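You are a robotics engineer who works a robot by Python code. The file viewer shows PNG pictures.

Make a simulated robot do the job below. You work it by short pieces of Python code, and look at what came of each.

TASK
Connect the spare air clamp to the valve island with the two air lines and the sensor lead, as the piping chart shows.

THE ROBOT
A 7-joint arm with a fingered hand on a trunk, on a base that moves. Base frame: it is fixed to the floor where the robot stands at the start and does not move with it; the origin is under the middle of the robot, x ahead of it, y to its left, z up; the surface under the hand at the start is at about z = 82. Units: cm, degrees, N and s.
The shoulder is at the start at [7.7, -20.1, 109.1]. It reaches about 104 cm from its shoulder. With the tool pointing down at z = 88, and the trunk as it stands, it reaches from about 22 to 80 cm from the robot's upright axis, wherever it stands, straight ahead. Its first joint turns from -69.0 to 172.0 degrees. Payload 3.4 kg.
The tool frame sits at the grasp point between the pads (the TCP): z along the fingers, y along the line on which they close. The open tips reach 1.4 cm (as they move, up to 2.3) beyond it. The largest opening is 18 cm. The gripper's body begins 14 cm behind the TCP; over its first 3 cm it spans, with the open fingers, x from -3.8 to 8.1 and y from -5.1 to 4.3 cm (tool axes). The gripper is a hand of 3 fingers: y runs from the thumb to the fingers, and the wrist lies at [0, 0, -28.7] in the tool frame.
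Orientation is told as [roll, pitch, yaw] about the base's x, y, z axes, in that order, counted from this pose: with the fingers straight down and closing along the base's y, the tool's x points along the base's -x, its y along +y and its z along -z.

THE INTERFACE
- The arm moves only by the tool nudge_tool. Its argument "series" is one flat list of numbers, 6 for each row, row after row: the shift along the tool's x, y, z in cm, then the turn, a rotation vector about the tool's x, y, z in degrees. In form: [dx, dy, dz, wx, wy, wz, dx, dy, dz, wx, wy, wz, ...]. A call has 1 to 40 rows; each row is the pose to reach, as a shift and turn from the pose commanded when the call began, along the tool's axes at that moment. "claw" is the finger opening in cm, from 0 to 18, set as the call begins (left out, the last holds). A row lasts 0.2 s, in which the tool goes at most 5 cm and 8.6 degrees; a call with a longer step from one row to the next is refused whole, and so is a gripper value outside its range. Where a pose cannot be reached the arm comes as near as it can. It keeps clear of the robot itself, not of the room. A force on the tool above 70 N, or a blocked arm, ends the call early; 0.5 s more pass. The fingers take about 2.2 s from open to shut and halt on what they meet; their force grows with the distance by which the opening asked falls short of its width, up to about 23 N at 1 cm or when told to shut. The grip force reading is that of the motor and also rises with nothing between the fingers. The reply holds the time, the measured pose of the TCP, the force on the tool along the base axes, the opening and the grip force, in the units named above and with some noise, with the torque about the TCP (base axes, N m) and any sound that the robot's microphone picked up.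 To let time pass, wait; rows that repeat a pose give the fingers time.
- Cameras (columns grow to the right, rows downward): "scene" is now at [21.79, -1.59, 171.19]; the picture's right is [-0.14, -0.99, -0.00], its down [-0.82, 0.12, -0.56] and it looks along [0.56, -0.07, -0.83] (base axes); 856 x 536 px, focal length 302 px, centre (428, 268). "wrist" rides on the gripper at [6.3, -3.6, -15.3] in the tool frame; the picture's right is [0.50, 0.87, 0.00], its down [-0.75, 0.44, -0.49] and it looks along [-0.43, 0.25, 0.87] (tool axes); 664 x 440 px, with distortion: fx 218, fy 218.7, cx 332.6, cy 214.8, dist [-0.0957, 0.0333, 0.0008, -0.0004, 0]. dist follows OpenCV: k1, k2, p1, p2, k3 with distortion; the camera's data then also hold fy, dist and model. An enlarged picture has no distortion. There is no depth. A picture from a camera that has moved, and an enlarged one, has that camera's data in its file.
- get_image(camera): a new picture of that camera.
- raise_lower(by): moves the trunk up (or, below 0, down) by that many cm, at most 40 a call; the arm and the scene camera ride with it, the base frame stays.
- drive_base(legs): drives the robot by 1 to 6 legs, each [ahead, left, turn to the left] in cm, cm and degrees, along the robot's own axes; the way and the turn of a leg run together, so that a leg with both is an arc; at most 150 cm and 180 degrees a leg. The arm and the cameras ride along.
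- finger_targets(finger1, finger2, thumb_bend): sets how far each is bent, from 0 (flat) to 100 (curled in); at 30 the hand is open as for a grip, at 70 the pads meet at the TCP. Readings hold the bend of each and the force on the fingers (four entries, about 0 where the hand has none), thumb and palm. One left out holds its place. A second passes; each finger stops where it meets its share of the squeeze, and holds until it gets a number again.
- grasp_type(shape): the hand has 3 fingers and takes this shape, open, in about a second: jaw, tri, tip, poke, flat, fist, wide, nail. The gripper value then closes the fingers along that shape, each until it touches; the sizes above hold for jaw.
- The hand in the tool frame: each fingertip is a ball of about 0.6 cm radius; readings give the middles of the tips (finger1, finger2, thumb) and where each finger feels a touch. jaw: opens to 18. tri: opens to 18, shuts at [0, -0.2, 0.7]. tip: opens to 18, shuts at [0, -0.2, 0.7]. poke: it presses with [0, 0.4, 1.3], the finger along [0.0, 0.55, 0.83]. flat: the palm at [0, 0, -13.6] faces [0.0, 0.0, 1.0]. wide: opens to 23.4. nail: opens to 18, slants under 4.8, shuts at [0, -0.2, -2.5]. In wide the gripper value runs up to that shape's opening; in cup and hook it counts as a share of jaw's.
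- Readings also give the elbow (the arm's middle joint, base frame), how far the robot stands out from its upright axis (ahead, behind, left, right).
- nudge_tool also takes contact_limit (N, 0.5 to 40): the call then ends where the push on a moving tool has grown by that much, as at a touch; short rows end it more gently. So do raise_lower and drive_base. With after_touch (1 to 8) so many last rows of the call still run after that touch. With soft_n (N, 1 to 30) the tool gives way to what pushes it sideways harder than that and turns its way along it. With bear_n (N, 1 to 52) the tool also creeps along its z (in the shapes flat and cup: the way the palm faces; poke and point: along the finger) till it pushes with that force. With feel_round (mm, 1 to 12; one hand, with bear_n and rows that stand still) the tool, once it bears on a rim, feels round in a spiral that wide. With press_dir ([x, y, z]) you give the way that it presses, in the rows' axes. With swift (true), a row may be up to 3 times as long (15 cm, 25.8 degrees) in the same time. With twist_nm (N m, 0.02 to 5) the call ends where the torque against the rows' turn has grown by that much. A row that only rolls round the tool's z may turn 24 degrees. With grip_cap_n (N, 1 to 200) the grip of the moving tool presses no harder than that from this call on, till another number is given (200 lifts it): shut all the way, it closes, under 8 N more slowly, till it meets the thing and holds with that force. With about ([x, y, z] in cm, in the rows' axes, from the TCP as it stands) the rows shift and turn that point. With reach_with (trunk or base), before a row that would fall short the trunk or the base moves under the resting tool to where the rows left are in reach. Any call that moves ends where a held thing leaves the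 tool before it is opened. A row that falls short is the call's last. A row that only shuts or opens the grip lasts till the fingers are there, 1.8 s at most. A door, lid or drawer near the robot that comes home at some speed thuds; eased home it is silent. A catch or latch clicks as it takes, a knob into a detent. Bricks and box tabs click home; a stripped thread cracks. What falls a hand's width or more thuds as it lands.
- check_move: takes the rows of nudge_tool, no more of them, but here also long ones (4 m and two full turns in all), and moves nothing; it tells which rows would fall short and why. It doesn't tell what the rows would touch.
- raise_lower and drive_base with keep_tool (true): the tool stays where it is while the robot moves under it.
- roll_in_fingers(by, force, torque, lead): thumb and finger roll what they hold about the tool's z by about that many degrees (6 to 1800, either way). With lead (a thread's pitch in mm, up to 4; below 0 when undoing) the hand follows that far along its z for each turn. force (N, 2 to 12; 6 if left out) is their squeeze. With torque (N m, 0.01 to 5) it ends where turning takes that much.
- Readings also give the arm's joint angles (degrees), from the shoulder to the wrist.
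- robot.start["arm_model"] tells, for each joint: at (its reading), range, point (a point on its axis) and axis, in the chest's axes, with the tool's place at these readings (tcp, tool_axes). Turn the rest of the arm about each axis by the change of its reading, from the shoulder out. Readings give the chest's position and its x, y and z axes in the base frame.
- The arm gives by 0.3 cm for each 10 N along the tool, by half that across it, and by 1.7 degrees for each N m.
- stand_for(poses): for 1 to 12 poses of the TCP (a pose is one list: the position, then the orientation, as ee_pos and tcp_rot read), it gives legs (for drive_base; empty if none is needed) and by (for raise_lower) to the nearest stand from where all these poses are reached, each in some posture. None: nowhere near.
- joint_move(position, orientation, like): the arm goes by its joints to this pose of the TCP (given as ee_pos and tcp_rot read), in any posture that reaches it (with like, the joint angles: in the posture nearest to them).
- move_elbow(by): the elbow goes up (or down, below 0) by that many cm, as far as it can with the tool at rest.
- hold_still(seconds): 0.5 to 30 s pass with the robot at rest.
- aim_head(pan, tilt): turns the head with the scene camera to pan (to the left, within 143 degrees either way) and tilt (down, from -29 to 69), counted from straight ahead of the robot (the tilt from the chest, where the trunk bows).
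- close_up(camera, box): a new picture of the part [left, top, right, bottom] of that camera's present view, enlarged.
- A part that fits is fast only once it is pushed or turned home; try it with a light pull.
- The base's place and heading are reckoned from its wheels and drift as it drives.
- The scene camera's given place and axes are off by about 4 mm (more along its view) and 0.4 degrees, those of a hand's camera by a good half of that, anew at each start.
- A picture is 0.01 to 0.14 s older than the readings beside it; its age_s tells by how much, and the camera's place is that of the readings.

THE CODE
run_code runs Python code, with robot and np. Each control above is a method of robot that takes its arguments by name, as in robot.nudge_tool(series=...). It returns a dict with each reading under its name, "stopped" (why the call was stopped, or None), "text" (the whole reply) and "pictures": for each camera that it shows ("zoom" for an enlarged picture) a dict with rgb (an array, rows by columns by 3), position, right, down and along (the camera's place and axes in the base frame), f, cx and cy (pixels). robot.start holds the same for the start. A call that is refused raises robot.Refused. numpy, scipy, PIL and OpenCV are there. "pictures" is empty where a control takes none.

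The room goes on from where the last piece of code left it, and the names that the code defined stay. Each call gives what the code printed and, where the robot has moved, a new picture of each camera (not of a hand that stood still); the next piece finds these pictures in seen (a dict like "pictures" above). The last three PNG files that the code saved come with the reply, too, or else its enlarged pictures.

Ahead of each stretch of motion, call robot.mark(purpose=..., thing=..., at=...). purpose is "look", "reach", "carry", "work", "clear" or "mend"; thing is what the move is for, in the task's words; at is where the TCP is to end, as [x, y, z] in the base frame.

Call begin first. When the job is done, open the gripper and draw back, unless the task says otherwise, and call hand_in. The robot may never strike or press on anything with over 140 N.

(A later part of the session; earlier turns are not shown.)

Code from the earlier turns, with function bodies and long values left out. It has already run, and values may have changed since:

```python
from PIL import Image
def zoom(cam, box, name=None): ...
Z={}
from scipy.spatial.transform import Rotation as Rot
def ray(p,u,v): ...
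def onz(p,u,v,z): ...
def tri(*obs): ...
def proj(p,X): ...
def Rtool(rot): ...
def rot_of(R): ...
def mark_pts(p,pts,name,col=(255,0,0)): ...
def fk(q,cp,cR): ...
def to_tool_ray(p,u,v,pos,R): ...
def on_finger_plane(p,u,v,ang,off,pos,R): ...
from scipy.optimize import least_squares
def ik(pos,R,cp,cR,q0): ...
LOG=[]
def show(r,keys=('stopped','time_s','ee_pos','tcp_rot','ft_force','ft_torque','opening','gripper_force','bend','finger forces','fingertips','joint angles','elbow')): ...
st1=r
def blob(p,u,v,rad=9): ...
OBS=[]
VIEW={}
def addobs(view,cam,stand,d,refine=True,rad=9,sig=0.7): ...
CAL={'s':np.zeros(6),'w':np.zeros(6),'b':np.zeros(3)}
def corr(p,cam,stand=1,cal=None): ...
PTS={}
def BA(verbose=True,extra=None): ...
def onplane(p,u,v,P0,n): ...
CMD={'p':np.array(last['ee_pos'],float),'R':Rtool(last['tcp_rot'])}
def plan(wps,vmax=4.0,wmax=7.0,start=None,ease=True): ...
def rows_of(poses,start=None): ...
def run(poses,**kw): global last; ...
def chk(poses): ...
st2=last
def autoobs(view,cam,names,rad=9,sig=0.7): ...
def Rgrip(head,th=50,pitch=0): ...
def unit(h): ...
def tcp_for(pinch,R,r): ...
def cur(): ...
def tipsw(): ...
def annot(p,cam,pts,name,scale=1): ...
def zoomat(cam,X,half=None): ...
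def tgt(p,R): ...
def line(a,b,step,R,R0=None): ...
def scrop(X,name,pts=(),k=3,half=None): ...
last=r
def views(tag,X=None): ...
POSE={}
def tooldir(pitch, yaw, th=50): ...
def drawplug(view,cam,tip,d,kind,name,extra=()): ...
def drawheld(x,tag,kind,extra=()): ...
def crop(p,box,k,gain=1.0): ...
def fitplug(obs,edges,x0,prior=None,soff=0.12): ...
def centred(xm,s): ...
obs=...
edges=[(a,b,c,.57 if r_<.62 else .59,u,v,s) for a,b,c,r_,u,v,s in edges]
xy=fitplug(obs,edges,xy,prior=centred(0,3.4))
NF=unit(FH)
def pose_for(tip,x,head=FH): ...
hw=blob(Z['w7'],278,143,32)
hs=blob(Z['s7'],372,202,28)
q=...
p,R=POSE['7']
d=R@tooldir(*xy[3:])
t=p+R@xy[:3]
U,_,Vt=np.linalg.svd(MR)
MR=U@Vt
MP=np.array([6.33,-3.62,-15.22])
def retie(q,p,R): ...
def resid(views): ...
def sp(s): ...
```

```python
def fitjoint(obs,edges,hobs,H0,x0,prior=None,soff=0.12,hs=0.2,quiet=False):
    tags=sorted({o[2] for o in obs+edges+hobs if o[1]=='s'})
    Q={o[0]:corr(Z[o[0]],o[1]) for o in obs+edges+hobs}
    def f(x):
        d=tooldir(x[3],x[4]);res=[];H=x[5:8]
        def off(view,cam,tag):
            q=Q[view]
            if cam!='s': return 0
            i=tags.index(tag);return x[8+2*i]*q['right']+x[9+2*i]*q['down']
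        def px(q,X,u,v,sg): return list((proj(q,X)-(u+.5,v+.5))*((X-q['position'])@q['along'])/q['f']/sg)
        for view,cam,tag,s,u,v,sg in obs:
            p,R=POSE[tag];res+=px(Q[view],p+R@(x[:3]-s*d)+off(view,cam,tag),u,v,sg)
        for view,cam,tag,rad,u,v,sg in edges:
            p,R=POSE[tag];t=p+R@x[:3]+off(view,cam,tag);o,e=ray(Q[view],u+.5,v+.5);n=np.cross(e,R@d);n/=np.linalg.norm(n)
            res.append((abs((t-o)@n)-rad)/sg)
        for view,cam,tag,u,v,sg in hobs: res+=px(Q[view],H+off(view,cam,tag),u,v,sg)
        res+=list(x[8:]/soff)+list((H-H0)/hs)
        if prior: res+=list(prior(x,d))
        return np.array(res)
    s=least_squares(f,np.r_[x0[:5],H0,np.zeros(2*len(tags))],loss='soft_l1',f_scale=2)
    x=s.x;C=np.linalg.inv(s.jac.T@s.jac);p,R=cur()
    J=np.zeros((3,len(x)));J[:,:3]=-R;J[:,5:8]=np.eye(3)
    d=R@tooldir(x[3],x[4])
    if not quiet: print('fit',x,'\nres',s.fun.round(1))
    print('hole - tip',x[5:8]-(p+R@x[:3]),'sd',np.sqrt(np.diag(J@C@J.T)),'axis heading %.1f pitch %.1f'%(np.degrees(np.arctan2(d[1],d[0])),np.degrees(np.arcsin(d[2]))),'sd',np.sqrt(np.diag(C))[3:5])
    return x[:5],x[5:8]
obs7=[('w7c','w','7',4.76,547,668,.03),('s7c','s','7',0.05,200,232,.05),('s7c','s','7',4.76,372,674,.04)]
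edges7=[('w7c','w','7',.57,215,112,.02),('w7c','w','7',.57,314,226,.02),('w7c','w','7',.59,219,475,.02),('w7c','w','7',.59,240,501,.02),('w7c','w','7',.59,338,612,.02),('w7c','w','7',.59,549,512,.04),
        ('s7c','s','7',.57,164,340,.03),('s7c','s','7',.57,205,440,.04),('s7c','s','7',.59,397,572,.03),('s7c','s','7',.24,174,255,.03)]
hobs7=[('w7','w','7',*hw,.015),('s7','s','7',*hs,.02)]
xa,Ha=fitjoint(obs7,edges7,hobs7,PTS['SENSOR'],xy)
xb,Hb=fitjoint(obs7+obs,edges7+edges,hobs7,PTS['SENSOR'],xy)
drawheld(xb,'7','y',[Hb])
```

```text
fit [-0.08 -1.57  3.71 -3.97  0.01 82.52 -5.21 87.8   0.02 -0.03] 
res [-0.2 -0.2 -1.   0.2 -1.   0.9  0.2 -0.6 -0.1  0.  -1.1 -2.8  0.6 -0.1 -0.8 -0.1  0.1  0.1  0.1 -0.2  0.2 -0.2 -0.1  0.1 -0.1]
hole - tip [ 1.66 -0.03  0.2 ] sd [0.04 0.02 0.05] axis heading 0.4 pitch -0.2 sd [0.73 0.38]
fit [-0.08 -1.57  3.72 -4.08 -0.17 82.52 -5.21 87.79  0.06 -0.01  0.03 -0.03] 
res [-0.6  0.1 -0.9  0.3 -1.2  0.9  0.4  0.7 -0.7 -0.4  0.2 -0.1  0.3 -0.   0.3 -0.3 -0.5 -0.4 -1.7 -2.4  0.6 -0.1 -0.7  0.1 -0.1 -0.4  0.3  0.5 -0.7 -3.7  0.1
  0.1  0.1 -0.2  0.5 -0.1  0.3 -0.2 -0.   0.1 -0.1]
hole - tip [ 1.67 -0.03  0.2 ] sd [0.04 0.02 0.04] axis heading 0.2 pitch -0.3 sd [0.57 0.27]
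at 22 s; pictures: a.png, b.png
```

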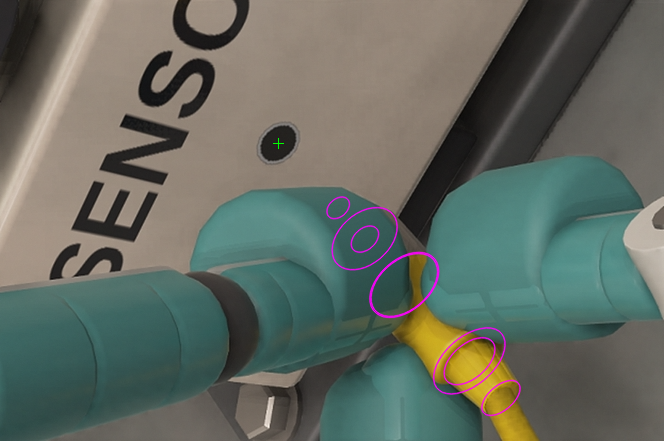

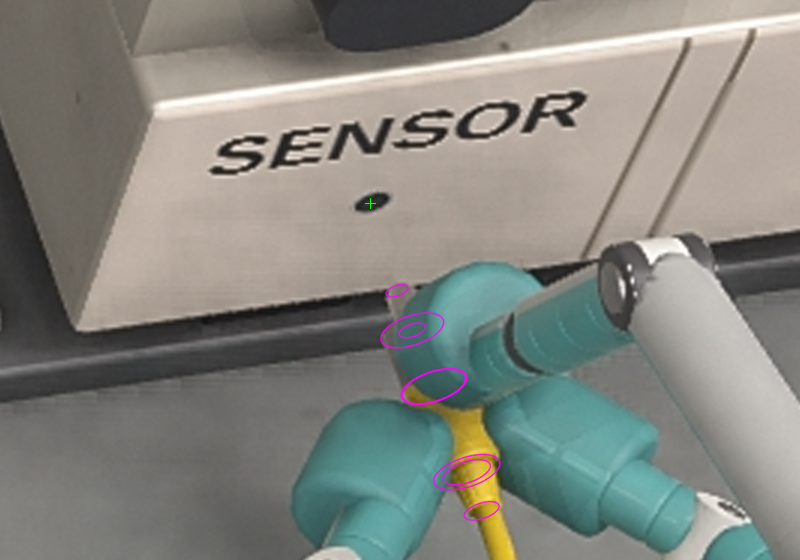

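```python
xy=xb;H=Hb
def tipnow(x):
    p,R=cur();return p+R@x[:3]
def aim(H,x,dist): # command that puts the pin tip dist in front of the hole
    return CMD['p']+(H-dist*NF-tipnow(x))
robot.mark(purpose='work',thing='sensor lead into SENSOR',at=list(aim(H,xy,-1.0)))
a=aim(H,xy,1.1);b=aim(H,xy,0.3)
ps=line(CMD['p'],a,0.3,CMD['R'])+line(a,b,0.27,CMD['R'])
r=run(ps,contact_limit=3);show(r);print(H-tipnow(xy))
views('8',tipnow(xy));retie(Z['w8'],*POSE['8']);drawheld(xy,'8','y',[H])
```

```text
stopped : None
time_s : 23.6
ee_pos : [78.3, -5.36, 88.86]
tcp_rot : [-53.8, 0.4, 90.4]
ft_force : [0.4, 0.3, 0.6]
ft_torque : [0.01, -0.03, 0.03]
opening : 0.02
gripper_force : 7.5
bend : [70.0, 70.0, 68.0]
finger forces : [6.8, 6.8, 0.0, 0.1, 1.1, 0.1]
fingertips : [[0.91, 0.06, 0.45], [-0.9, 0.08, 0.51], [0.04, -1.12, 0.71]]
joint angles : [91.6, 84.0, -79.2, 114.5, -123.9, 47.2, 42.5]
elbow : [25.49, -24.64, 108.89]
[ 0.3   0.05 -0.14]
at 24 s; pictures: scene, wrist, a.png, b.png
```

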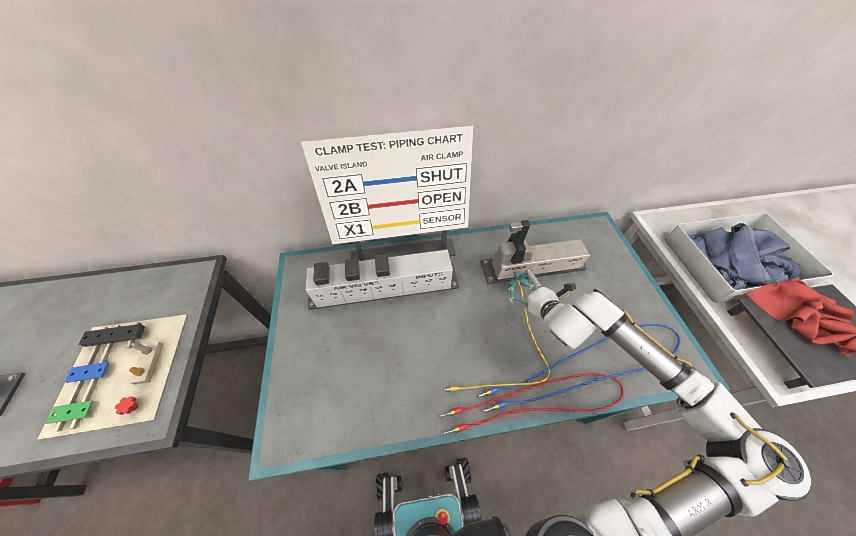

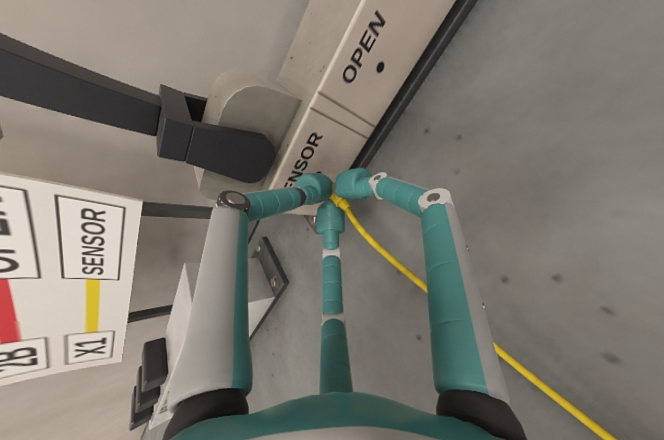

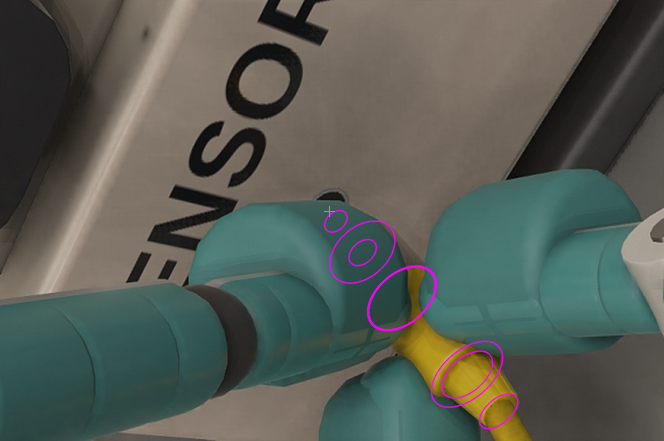

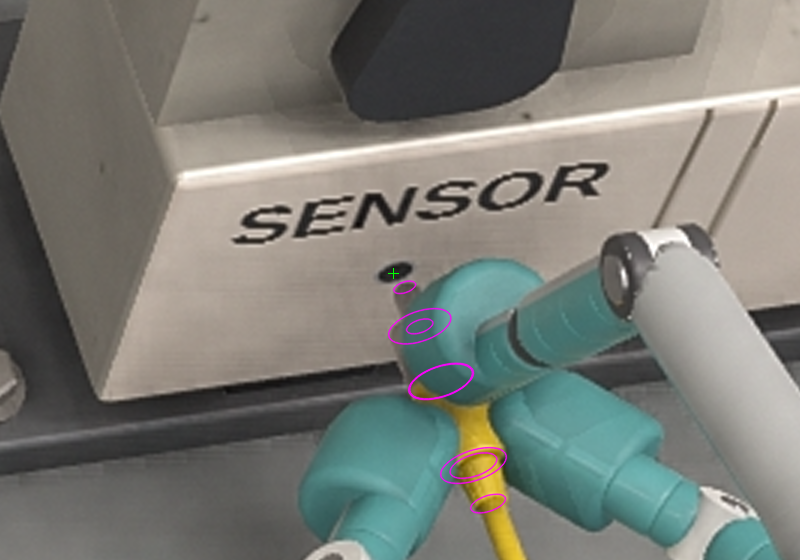

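```python
a=aim(H,xy,0.15);b=aim(H,xy,-1.25)
ps=line(CMD['p'],a,0.15,CMD['R'])+line(a,b,0.14,CMD['R'])
r=run(ps,contact_limit=8);print(r['text']);print(H-tipnow(xy))
views('9',tipnow(xy));retie(Z['w9'],*POSE['9'])
```

```text
time_s: 26.3
ee_pos: [79.59, -5.25, 88.81]
tcp_rot: [-53.8, 0.4, 90.4]
ft_force: [-0.6, -0.5, -0.1]
ft_torque: [0.03, 0.01, -0.02]
opening: 0.02
gripper_force: 0.0
shape: fingers
bend: [71.0, 71.0, 68.0]
finger forces: [0.0, 0.0, 0.1, 0.1, 0.0, 0.1]
fingertips: [[0.45, -0.11, 0.3], [-0.42, 0.04, 0.32], [0.05, -1.12, 0.8]]
joint angles: [91.3, 82.3, -78.9, 112.7, -124.0, 47.2, 42.1]
elbow: [26.38, -24.39, 108.62]
joints allow a turn about the tool's z of: [130.0, -210.0]
trunk travel left (down, up): [-20.2, 34.0]
robot x, y, heading: [10.93, 33.36, -0.4]
stands out: [71.1, 27.3, 26.3, 65.6]
chest position: [16.68, 32.74, 109.72]
chest axes: [[0.9817, -0.005, -0.1906], [0.0063, 1.0, 0.0058], [0.1905, -0.0069, 0.9817]]
head pan, tilt: [-7.9, 55.6]
stopped in row 12: the held thing left the tool; the commanded pose is now the measured one
[-0.99 -0.06 -0.09]
at 26 s; pictures: scene, wrist, a.png, b.png
```

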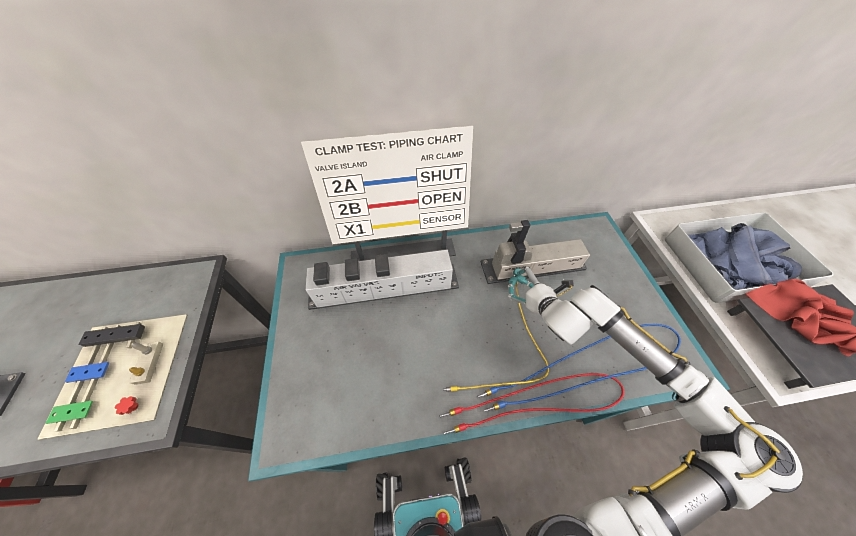

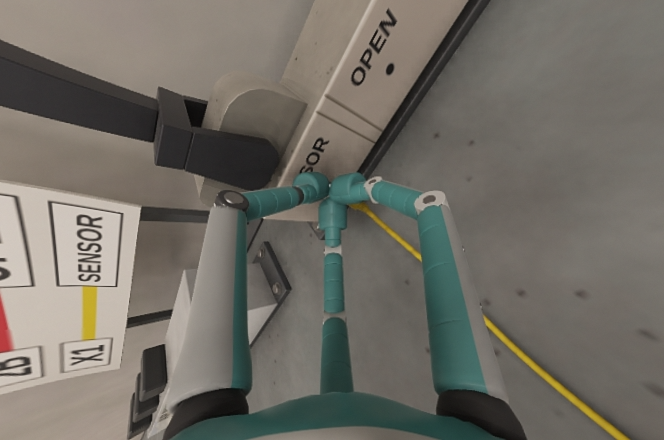

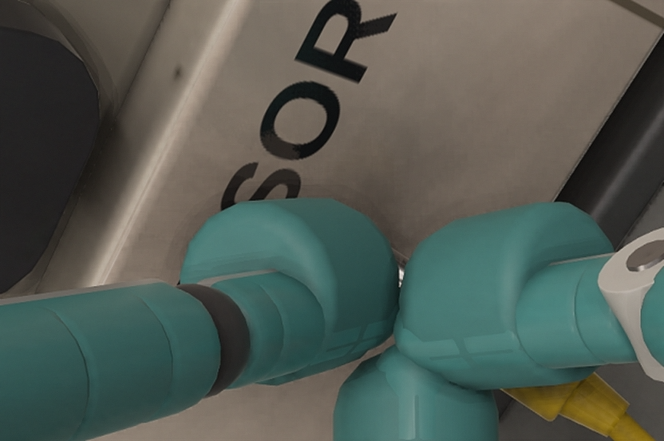

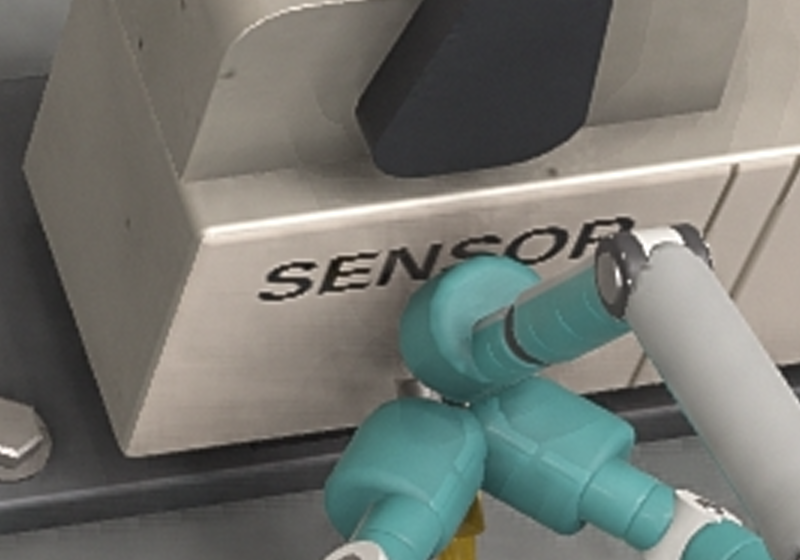

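```python
Z['w9b']=retie(zoom('wrist',[300,155,411,229]),*POSE['9'])
Z['w9b']['rgb']=np.clip(Z['w9b']['rgb']*1.5,0,255).astype(np.uint8)
drawplug('w9b','w',H+0.96*NF,NF,'y','a.png',[H])
Z['s9b']=scrop(H-3*NF-[0,0,1],'b.png')
drawplug('s9b','s',H+0.96*NF,NF,'y','b.png',[H])
print(tipsw())
```

```text
[[79.9  -5.7  88.72]
 [79.82 -4.83 88.59]
 [80.9  -5.29 89.24]]
at 26 s; pictures: a.png, b.png
```

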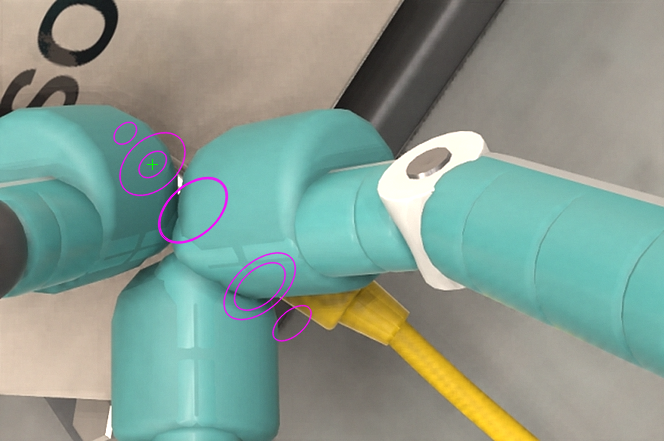

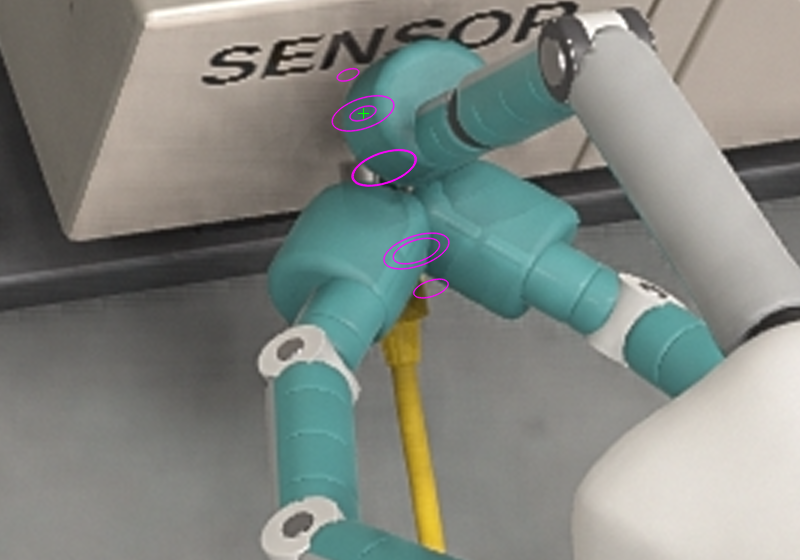

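```python
E,e=tri((corr(Z['w9b'],'w'),397.5,333.5),(corr(Z['s9b'],'s'),404.5,361.5));print(E,e,E-H,np.linalg.norm(E-H))
B,e=tri((corr(Z['w9b'],'w'),353.5,304.5),(corr(Z['s9b'],'s'),400.5,320.5));print(B,e,B-H)
d=(H-E)/np.linalg.norm(H-E);print(np.degrees(np.arcsin(d[2])),np.degrees(np.arctan2(d[1],d[0])))
drawplug('w9b','w',E+4.76*d,d,'y','a.png',[H]);drawplug('s9b','s',E+4.76*d,d,'y','b.png',[H])
```

```text
[78.66 -5.32 85.41] [0.04, 0.04] [-3.86 -0.11 -2.38] 4.53989389577193
[79.26 -5.32 85.9 ] [0.06, 0.06] [-3.27 -0.11 -1.89]
31.65121122055635 1.6889556911516943
at 26 s; pictures: a.png, b.png
```

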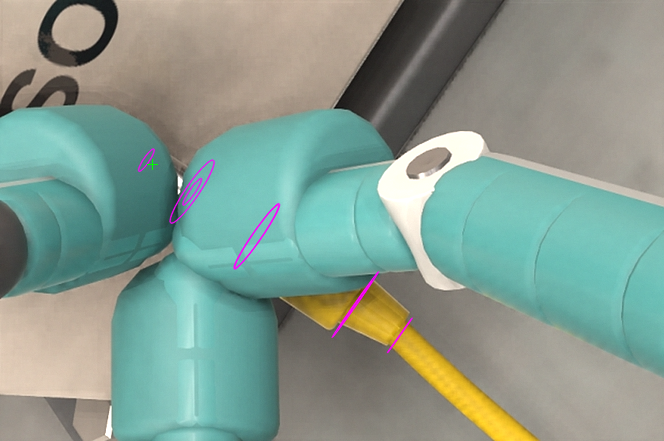

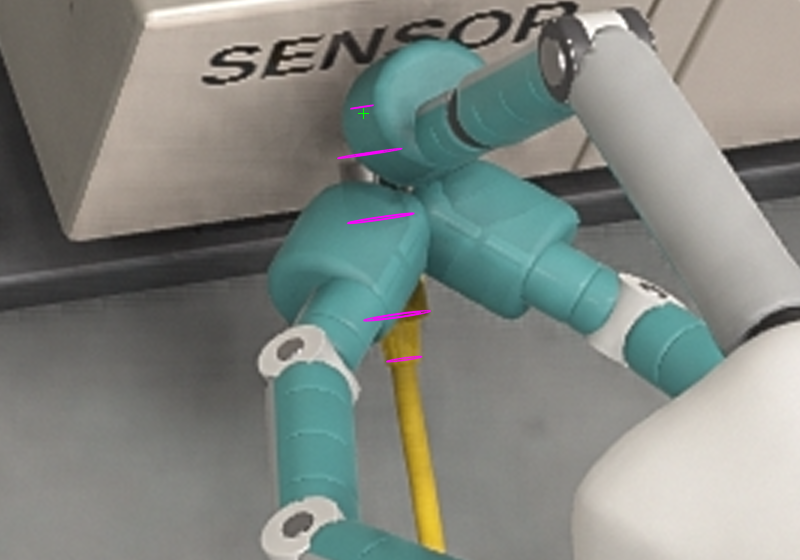

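```python
dpl=d.copy();tip9=E+4.76*dpl
Rn=Rgrip(1.0,80)
cross=tip9-3.15*dpl
tp=cross-Rn@np.array([0,0.27,0.7]);print(tp)
ps=plan([(CMD['p']+[-0.9,0,0.1],Rgrip(0.6,61)),(tp+[-0.3,0,1.0],Rgrip(1,74)),(tp,Rn)],vmax=0.6,wmax=4)
print(len(ps));chk(ps)
q=np.array(last['joint angles']);qq,e,el=ik(tp,Rn,np.array(last['chest position']),np.array(last['chest axes']).T,q);print(qq,e,el)
```

```text
[79.39 -5.29 86.64]
9
every row is in reach
fingertips at the last pose, as now bent (base frame): [[79.7, -5.8, 86.6], [79.7, -5.0, 86.5], [80.4, -5.4, 87.5]]
[   2.38   63.25    5.72  119.14 -164.     29.64   48.95] 0.11124803196990896 [ 18.55 -21.46  91.98]
at 26 s; pictures: scene, wrist
```

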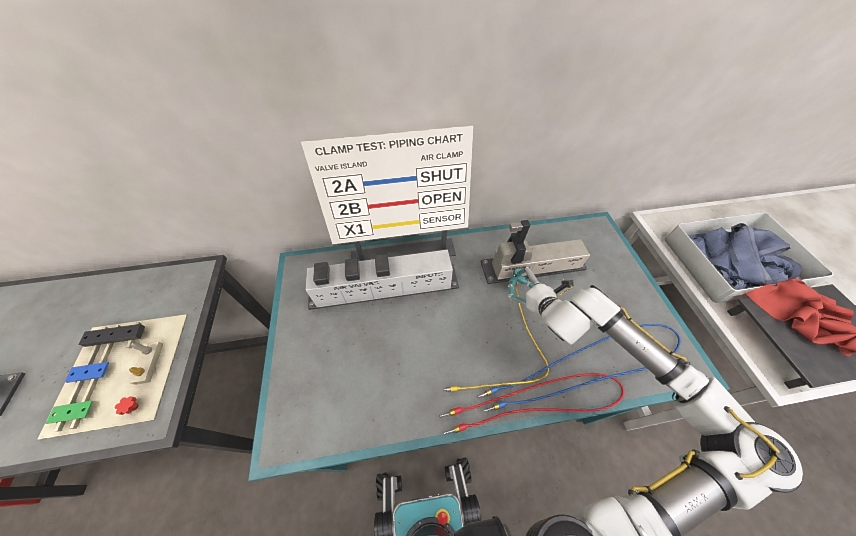

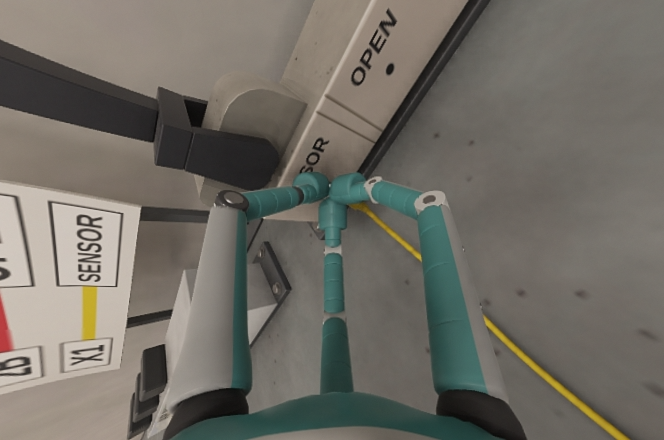

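```python
def ik2(pos,R,q0,elz=None):
    cp=np.array(last['chest position']);cR=np.array(last['chest axes']).T
    def f(q):
        p,Rq,pts=fk(q,cp,cR)
        return np.r_[(p-pos),Rot.from_matrix(Rq@R.T).as_rotvec()*50,0.1*(pts[3][2]-elz) if elz else 0.002*np.linalg.norm(q-q0)]
    s=least_squares(f,q0,max_nfev=60);p,Rq,pts=fk(s.x,cp,cR);return s.x,pts[3]
for th in (60,66,72,76,80):
    for ez in (107,98):
        print(th,ez,*ik2(tp,Rgrip(1,th),q,ez))
```

```text
60 107 [  72.01   83.55  -65.27  114.53 -136.27   39.14   50.18] [ 24.82 -24.93 107.  ]
60 98 [  22.8    72.13   -7.91  114.13 -133.5    47.51   33.41] [ 23.52 -23.48  98.  ]
66 107 [  68.64   84.66  -65.02  117.86 -150.41   35.84   62.61] [ 24.05 -25.06 107.  ]
66 98 [  15.62   72.8    -4.34  116.46 -142.19   40.67   40.62] [ 22.03 -23.67  98.  ]
72 107 [  69.47   85.15  -69.69  121.21 -167.84   35.31   77.94] [ 23.76 -25.1  107.  ]
72 98 [-169.69  106.8   177.31  118.68 -154.39   35.33   51.08] [ 20.97 -23.77  98.  ]
76 107 [ 253.59   94.92 -257.05  123.23 -180.4    36.71   88.75] [ 23.89 -25.09 107.  ]
76 98 [   8.04   73.4    -3.04  120.19 -164.96   33.09   60.28] [ 20.53 -23.8   98.  ]
80 107 [  79.79   84.56  -87.08  124.7  -192.73   39.45   99.06] [ 24.29 -25.02 107.  ]
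80 98 [-173.03  106.36  175.08  121.76 -177.35   32.26   71.12] [ 20.31 -23.82  98.  ]
at 26 s; pictures: none, as the robot has not moved
```

```python
Rn=Rgrip(1.0,69)
cross=tip9-2.9*dpl
tp=cross-Rn@np.array([0,0.0,0.7]);print(tp)
ps=plan([(CMD['p']+[-0.7,0,0.15],Rgrip(0.6,58)),(tp+[-0.35,0,1.1],Rgrip(1,66)),(tp,Rn)],vmax=0.45,wmax=3)
print(len(ps))
robot.mark(purpose='mend',thing='sensor lead',at=list(tp))
r=run(ps,claw=4.1,contact_limit=3);show(r);print(tipsw())
def views(tag,X=None):
    p,R=cur();X=p+R@np.array([0,0,1.2]) if X is None else X
    POSE[tag]=(p,R)
    full=robot.get_image(camera='wrist')['pictures']['wrist']
    Z['w'+tag]=retie(zoom('wrist',[276,148,387,222]),p,R)
    g=Z['w'+tag]['rgb'].astype(float);Z['w'+tag]['rgb']=(255*(g/255)**0.75).astype(np.uint8)
    Image.fromarray(Z['w'+tag]['rgb']).save('a.png')
    Z['s'+tag]=scrop(X,'b.png')
views('10',cross)
drawplug('w10','w',tip9,dpl,'y','a.png',[H]);drawplug('s10','s',tip9,dpl,'y','b.png',[H]+list(tipsw()))
```

```text
[79.59 -5.29 86.63]
10
stopped : None
time_s : 29.0
ee_pos : [79.5, -5.36, 86.48]
tcp_rot : [-68.9, 0.0, 91.2]
ft_force : [-0.1, -0.3, 0.2]
ft_torque : [0.01, 0.02, 0.01]
opening : 3.95
gripper_force : 0.0
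bend : [61.0, 61.0, 61.0]
finger forces : [0.1, 0.0, 0.0, 0.0, 0.2, 0.0]
fingertips : [[2.37, 1.25, 0.7], [-2.29, 1.41, 0.8], [0.07, -2.7, 0.75]]
joint angles : [82.3, 85.4, -80.6, 120.6, -159.5, 35.6, 71.8]
elbow : [24.26, -24.77, 107.89]
[[79.75 -7.73 85.06]
 [79.69 -3.07 84.88]
 [81.17 -5.39 88.73]]
at 29 s; pictures: scene, wrist, a.png, b.png
```

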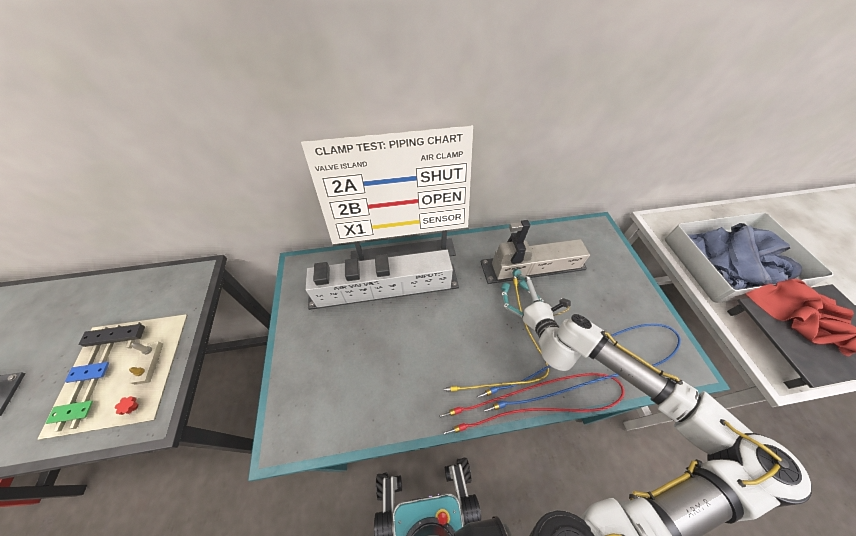

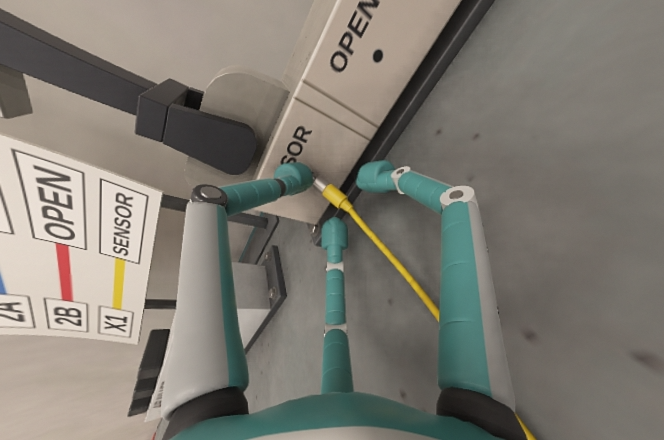

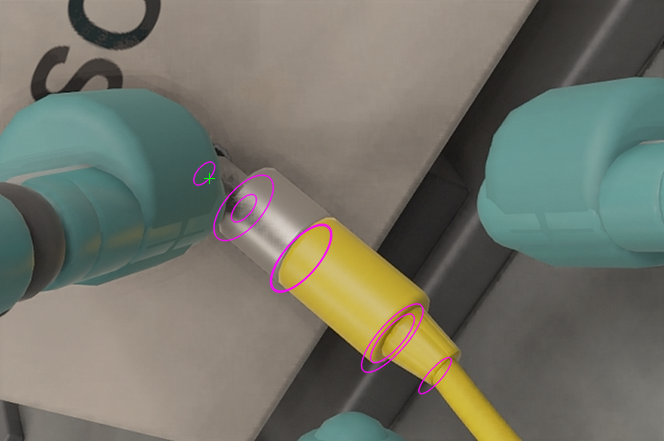

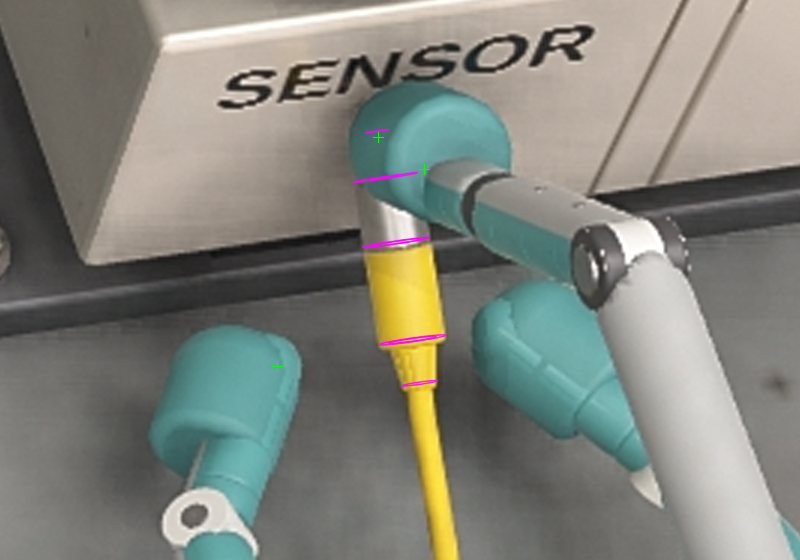

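```python
r=robot.finger_targets(finger1=72,finger2=72,thumb_bend=65);last=r;print(r['text']);print(tipsw())
views('11',cross)
drawplug('w11','w',tip9,dpl,'y','a.png',[H]);drawplug('s11','s',tip9,dpl,'y','b.png',[H]+list(tipsw()))
```

```text
time_s: 30.1
ee_pos: [79.51, -5.35, 86.5]
tcp_rot: [-68.9, 0.0, 91.2]
ft_force: [0.8, -0.2, -0.4]
mean force: [-0.01, -0.03, -0.13]
ft_torque: [-0.03, 0.04, 0.0]
opening: 0.42
gripper_force: 0.2
shape: fingers
bend: [71.0, 71.0, 65.0]
finger forces: [0.1, 0.0, 0.1, 0.0, 0.1, 0.0]
fingertips: [[0.49, 0.05, 0.47], [-0.51, 0.14, 0.46], [0.03, -1.8, 0.8]]
joint angles: [82.3, 85.4, -80.6, 120.6, -159.5, 35.7, 71.8]
elbow: [24.26, -24.77, 107.89]
trunk travel left (down, up): [-20.2, 34.0]
robot x, y, heading: [10.93, 33.36, -0.4]
stands out: [71.2, 27.3, 26.3, 66.1]
chest position: [16.68, 32.74, 109.72]
chest axes: [[0.9817, -0.0051, -0.1906], [0.0063, 1.0, 0.0058], [0.1905, -0.0069, 0.9817]]
head pan, tilt: [-7.9, 55.6]
[[79.94 -5.83 86.28]
 [79.88 -4.83 86.2 ]
 [80.9  -5.35 87.89]]
at 30 s; pictures: scene, wrist, a.png, b.png
```

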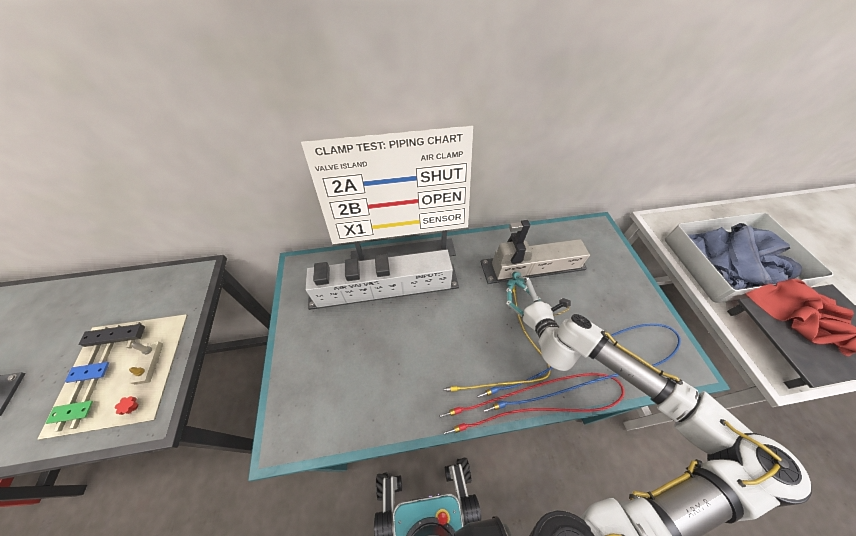

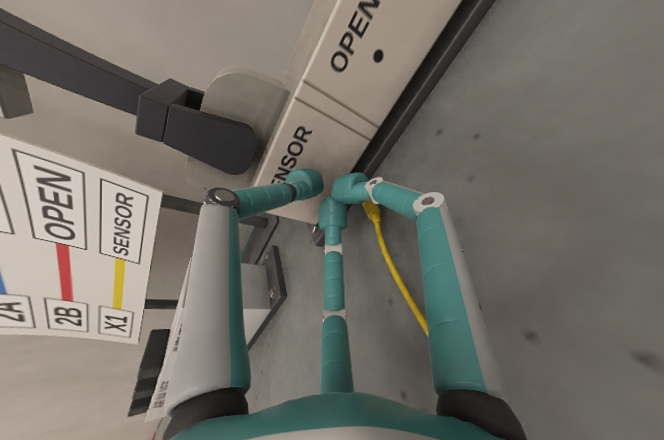

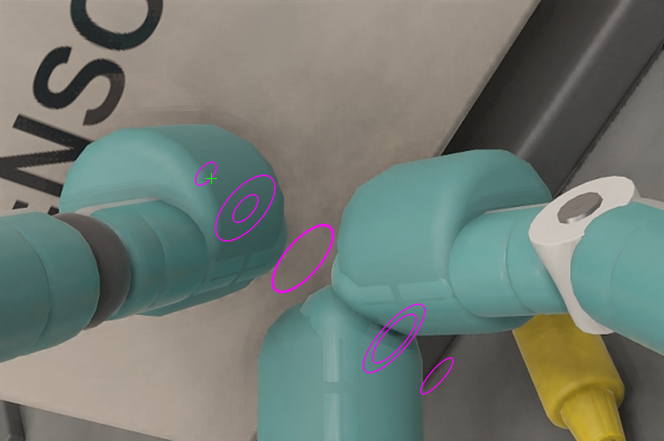

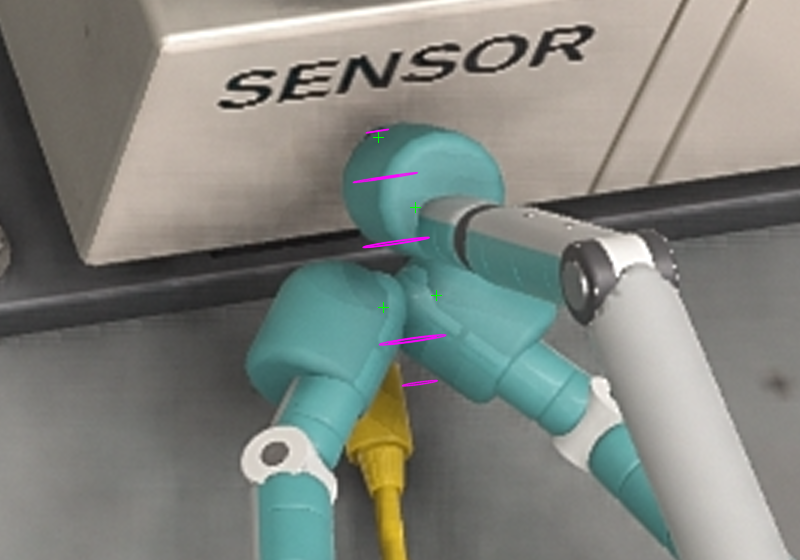

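```python
Z['w11b']=retie(zoom('wrist',[325,165,436,239]),*POSE['11'])
Z['w11b']['rgb']=(255*(Z['w11b']['rgb']/255.)**0.7).astype(np.uint8);Image.fromarray(Z['w11b']['rgb']).save('a.png')
Z['s11b']=scrop(np.array([78,-5.3,82.6]),'b.png')
```

```text
at 30 s; pictures: a.png, b.png
```

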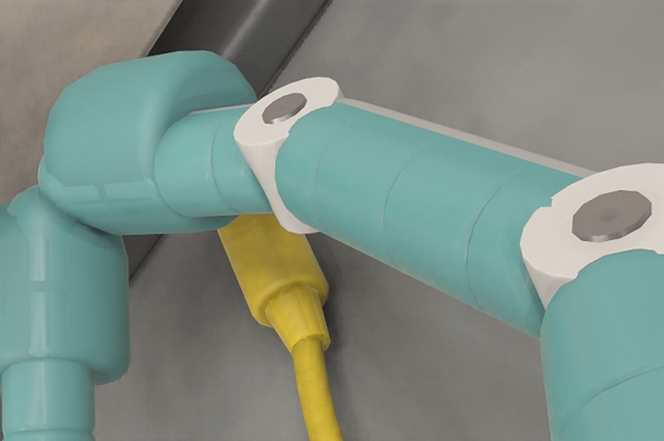

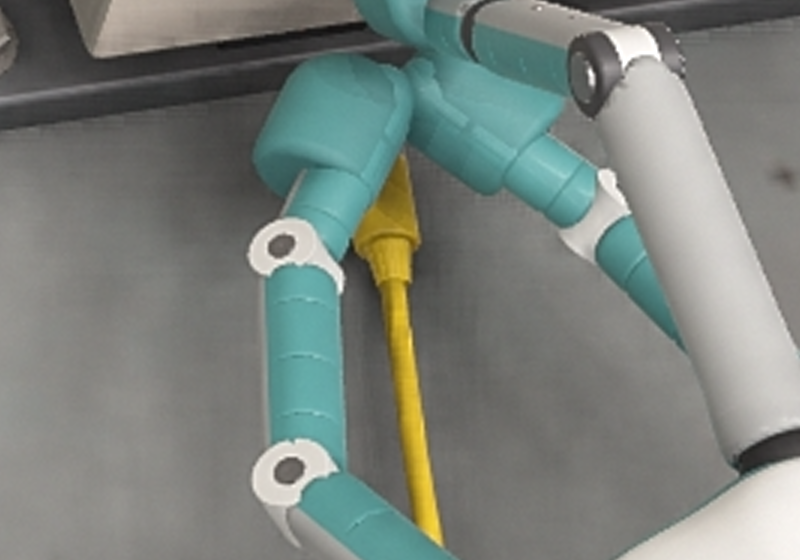

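```python
qw,qs=corr(Z['w11b'],'w'),corr(Z['s11b'],'s')
E,e=tri((qw,310.5,344.5),(qs,393.5,281.5));B,e2=tri((qw,290.5,298.5),(qs,389.5,241.5));print(E,e,B,e2)
# heading from the body edges, on the table
e1=[onz(qw,u,v,82.62) for u,v in [(218,231),(254,314)]];e2=[onz(qs,u,v,82.62) for u,v in [(404,160),(420,238)]]
for e in (e1,e2): dd=e[0]-e[1];print(np.degrees(np.arctan2(dd[1],dd[0])))
for h in (-6,):
    dd=unit(h);drawplug('w11b','w',E+4.76*dd,dd,'y','a.png');drawplug('s11b','s',E+4.76*dd,dd,'y','b.png')
```

```text
[78.19 -5.29 82.39] [0.04, 0.04] [79.01 -5.47 82.44] [0.04, 0.04]
-9.16772720178821
-8.001889949076684
at 30 s; pictures: a.png, b.png
```

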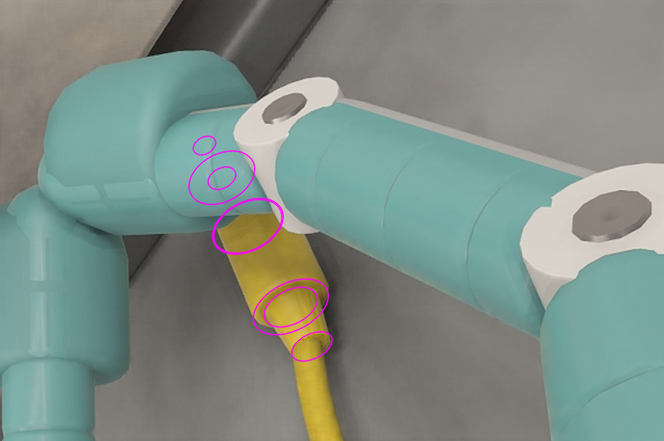

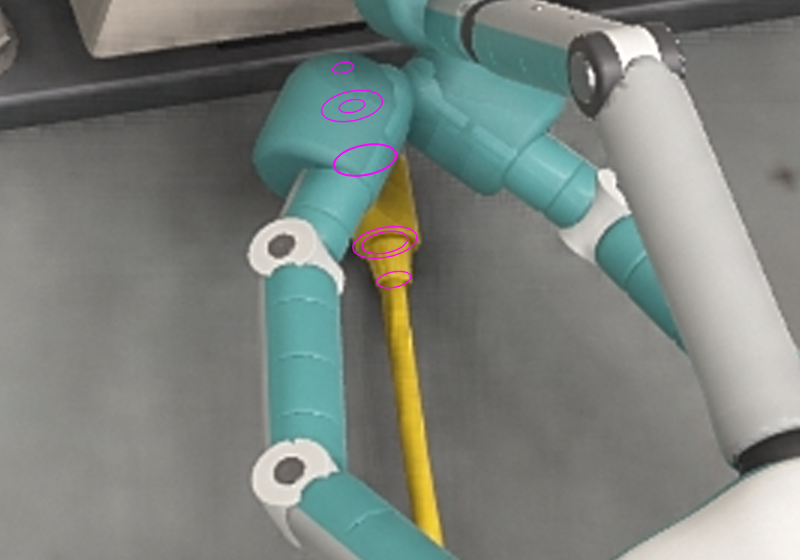

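```python
head=-8;Rg=Rgrip(head,60)
pinch=np.array([79.0,-5.45,82.55])+0.45*unit(head)
tp=tcp_for(pinch,Rg,1.75);print(tp,ik2(tp,Rg,np.array(last['joint angles']),106))
ps=plan([(CMD['p']+[-0.5,0,-0.5],Rgrip(-2,66)),(tp+[0,0,1.3],Rg)],vmax=0.6,wmax=3)
robot.mark(purpose='mend',thing='sensor lead',at=list(tp))
r=run(ps,claw=2.35);show(r);print(tipsw())
views('12',pinch)
```

```text
[79.28 -5.49 83.66] (array([  76.58,   79.29,  -72.8 ,  118.19, -150.64,   50.86,   67.97]), array([ 27.51, -24.28, 106.  ]))
stopped : None
time_s : 32.0
ee_pos : [79.31, -5.5, 84.82]
tcp_rot : [-60.0, -0.1, 82.1]
ft_force : [0.2, -0.5, -0.3]
ft_torque : [0.03, -0.01, -0.02]
opening : 2.28
gripper_force : 0.0
bend : [65.0, 65.0, 65.0]
finger forces : [0.0, 0.0, 0.1, 0.0, 0.0, 0.0]
fingertips : [[1.62, 0.93, 0.7], [-1.58, 0.88, 0.72], [0.03, -1.8, 0.8]]
joint angles : [84.4, 80.4, -79.0, 119.7, -148.6, 51.7, 67.9]
elbow : [27.36, -24.08, 107.23]
[[79.23 -7.12 83.66]
 [79.71 -3.96 83.7 ]
 [80.88 -5.75 85.98]]
at 32 s; pictures: scene, wrist, a.png, b.png
```

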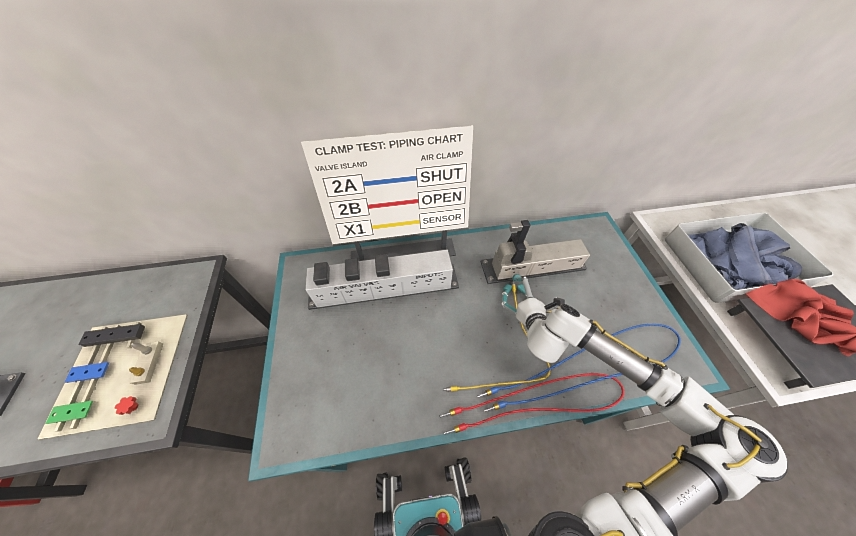

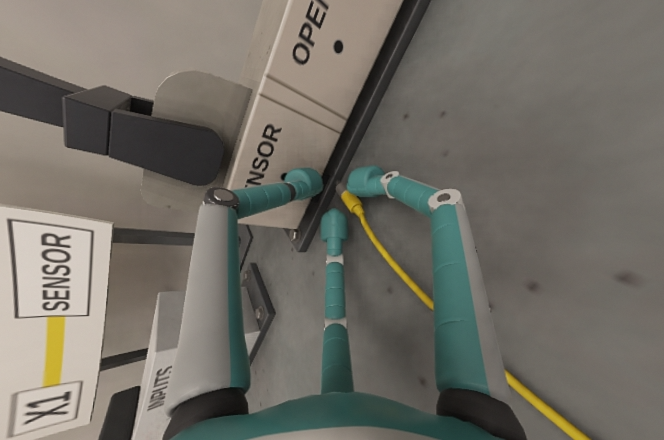

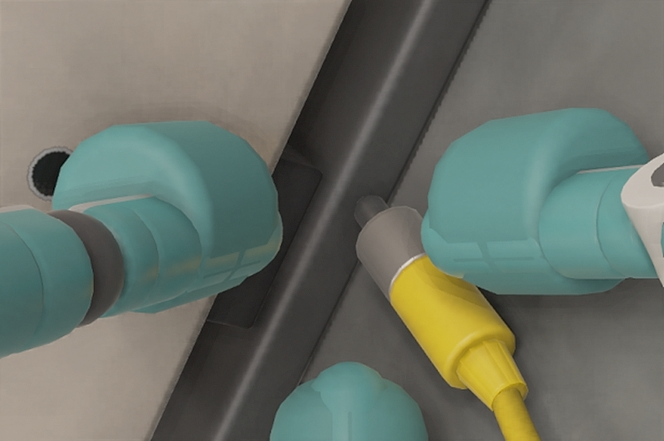

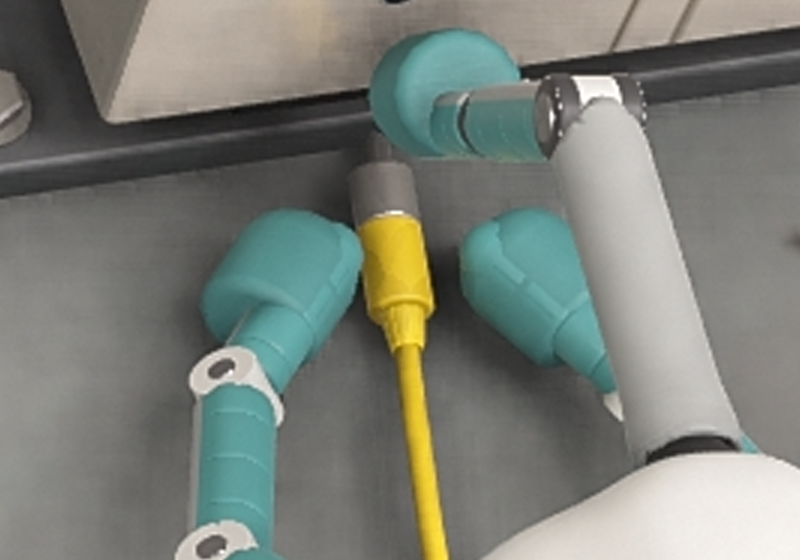

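```python
qw,qs=corr(Z['w12'],'w'),corr(Z['s12'],'s')
T,e=tri((qw,365.5,202.5),(qs,372.5,134.5));E,e2=tri((qw,508.5,396.5),(qs,407.5,345.5));print(T,e,E,e2,np.linalg.norm(T-E))
dd=(T-E)/np.linalg.norm(T-E);head=np.degrees(np.arctan2(dd[1],dd[0]));print(head)
pinch=E+dd*(0.8+0.55);mid=tipsw()[:2].mean(0);print(pinch,mid)
Rg=Rgrip(-9,60)
tp=CMD['p']+np.r_[(pinch-mid)[:2],0]
ps=line(CMD['p'],tp+[0,0,-0.6],0.2,Rg)+line(tp+[0,0,-0.6],tp+[0,0,-1.9],0.1,Rg)
r=run(ps,contact_limit=7);print(r['text']);print(tipsw())
```

```text
[82.77 -6.08 82.47] [0.06, 0.06] [78.18 -5.26 82.48] [0.03, 0.03] 4.66347467124297
-10.100460534549917
[79.51 -5.5  82.48] [79.47 -5.54 83.68]
time_s: 35.8
ee_pos: [79.36, -5.53, 83.93]
tcp_rot: [-60.1, -0.2, 81.0]
ft_force: [1.2, 1.1, 5.2]
ft_torque: [-0.02, -0.01, 0.0]
opening: 2.37
gripper_force: 0.0
shape: jaw
bend: [65.0, 65.0, 65.0]
finger forces: [2.9, 2.4, 0.0, 0.1, 0.0, 0.1]
fingertips: [[1.62, 0.93, 0.7], [-1.49, 0.88, 0.72], [0.03, -1.8, 0.8]]
touch: [[2.36, 1.69, 0.7], [-2.15, 1.71, 0.78], -]
joint angles: [82.9, 79.4, -78.9, 119.6, -151.2, 52.6, 70.4]
elbow: [27.71, -23.88, 106.77]
joints allow a turn about the tool's z of: [100.0, -250.0]
trunk travel left (down, up): [-20.2, 34.0]
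robot x, y, heading: [10.92, 33.35, -0.4]
stands out: [71.3, 27.3, 26.4, 65.3]
chest position: [16.82, 32.77, 109.62]
chest axes: [[0.9817, -0.0052, -0.1901], [0.0062, 1.0, 0.0049], [0.1901, -0.006, 0.9817]]
head pan, tilt: [-7.9, 55.6]
stopped in row 16: the force on the tool changed by as much as was asked; the commanded pose now lies on the row's line, as far along as the tool got
[[79.25 -7.15 82.77]
 [79.78 -4.08 82.81]
 [80.93 -5.81 85.09]]
at 36 s; pictures: scene, wrist
```

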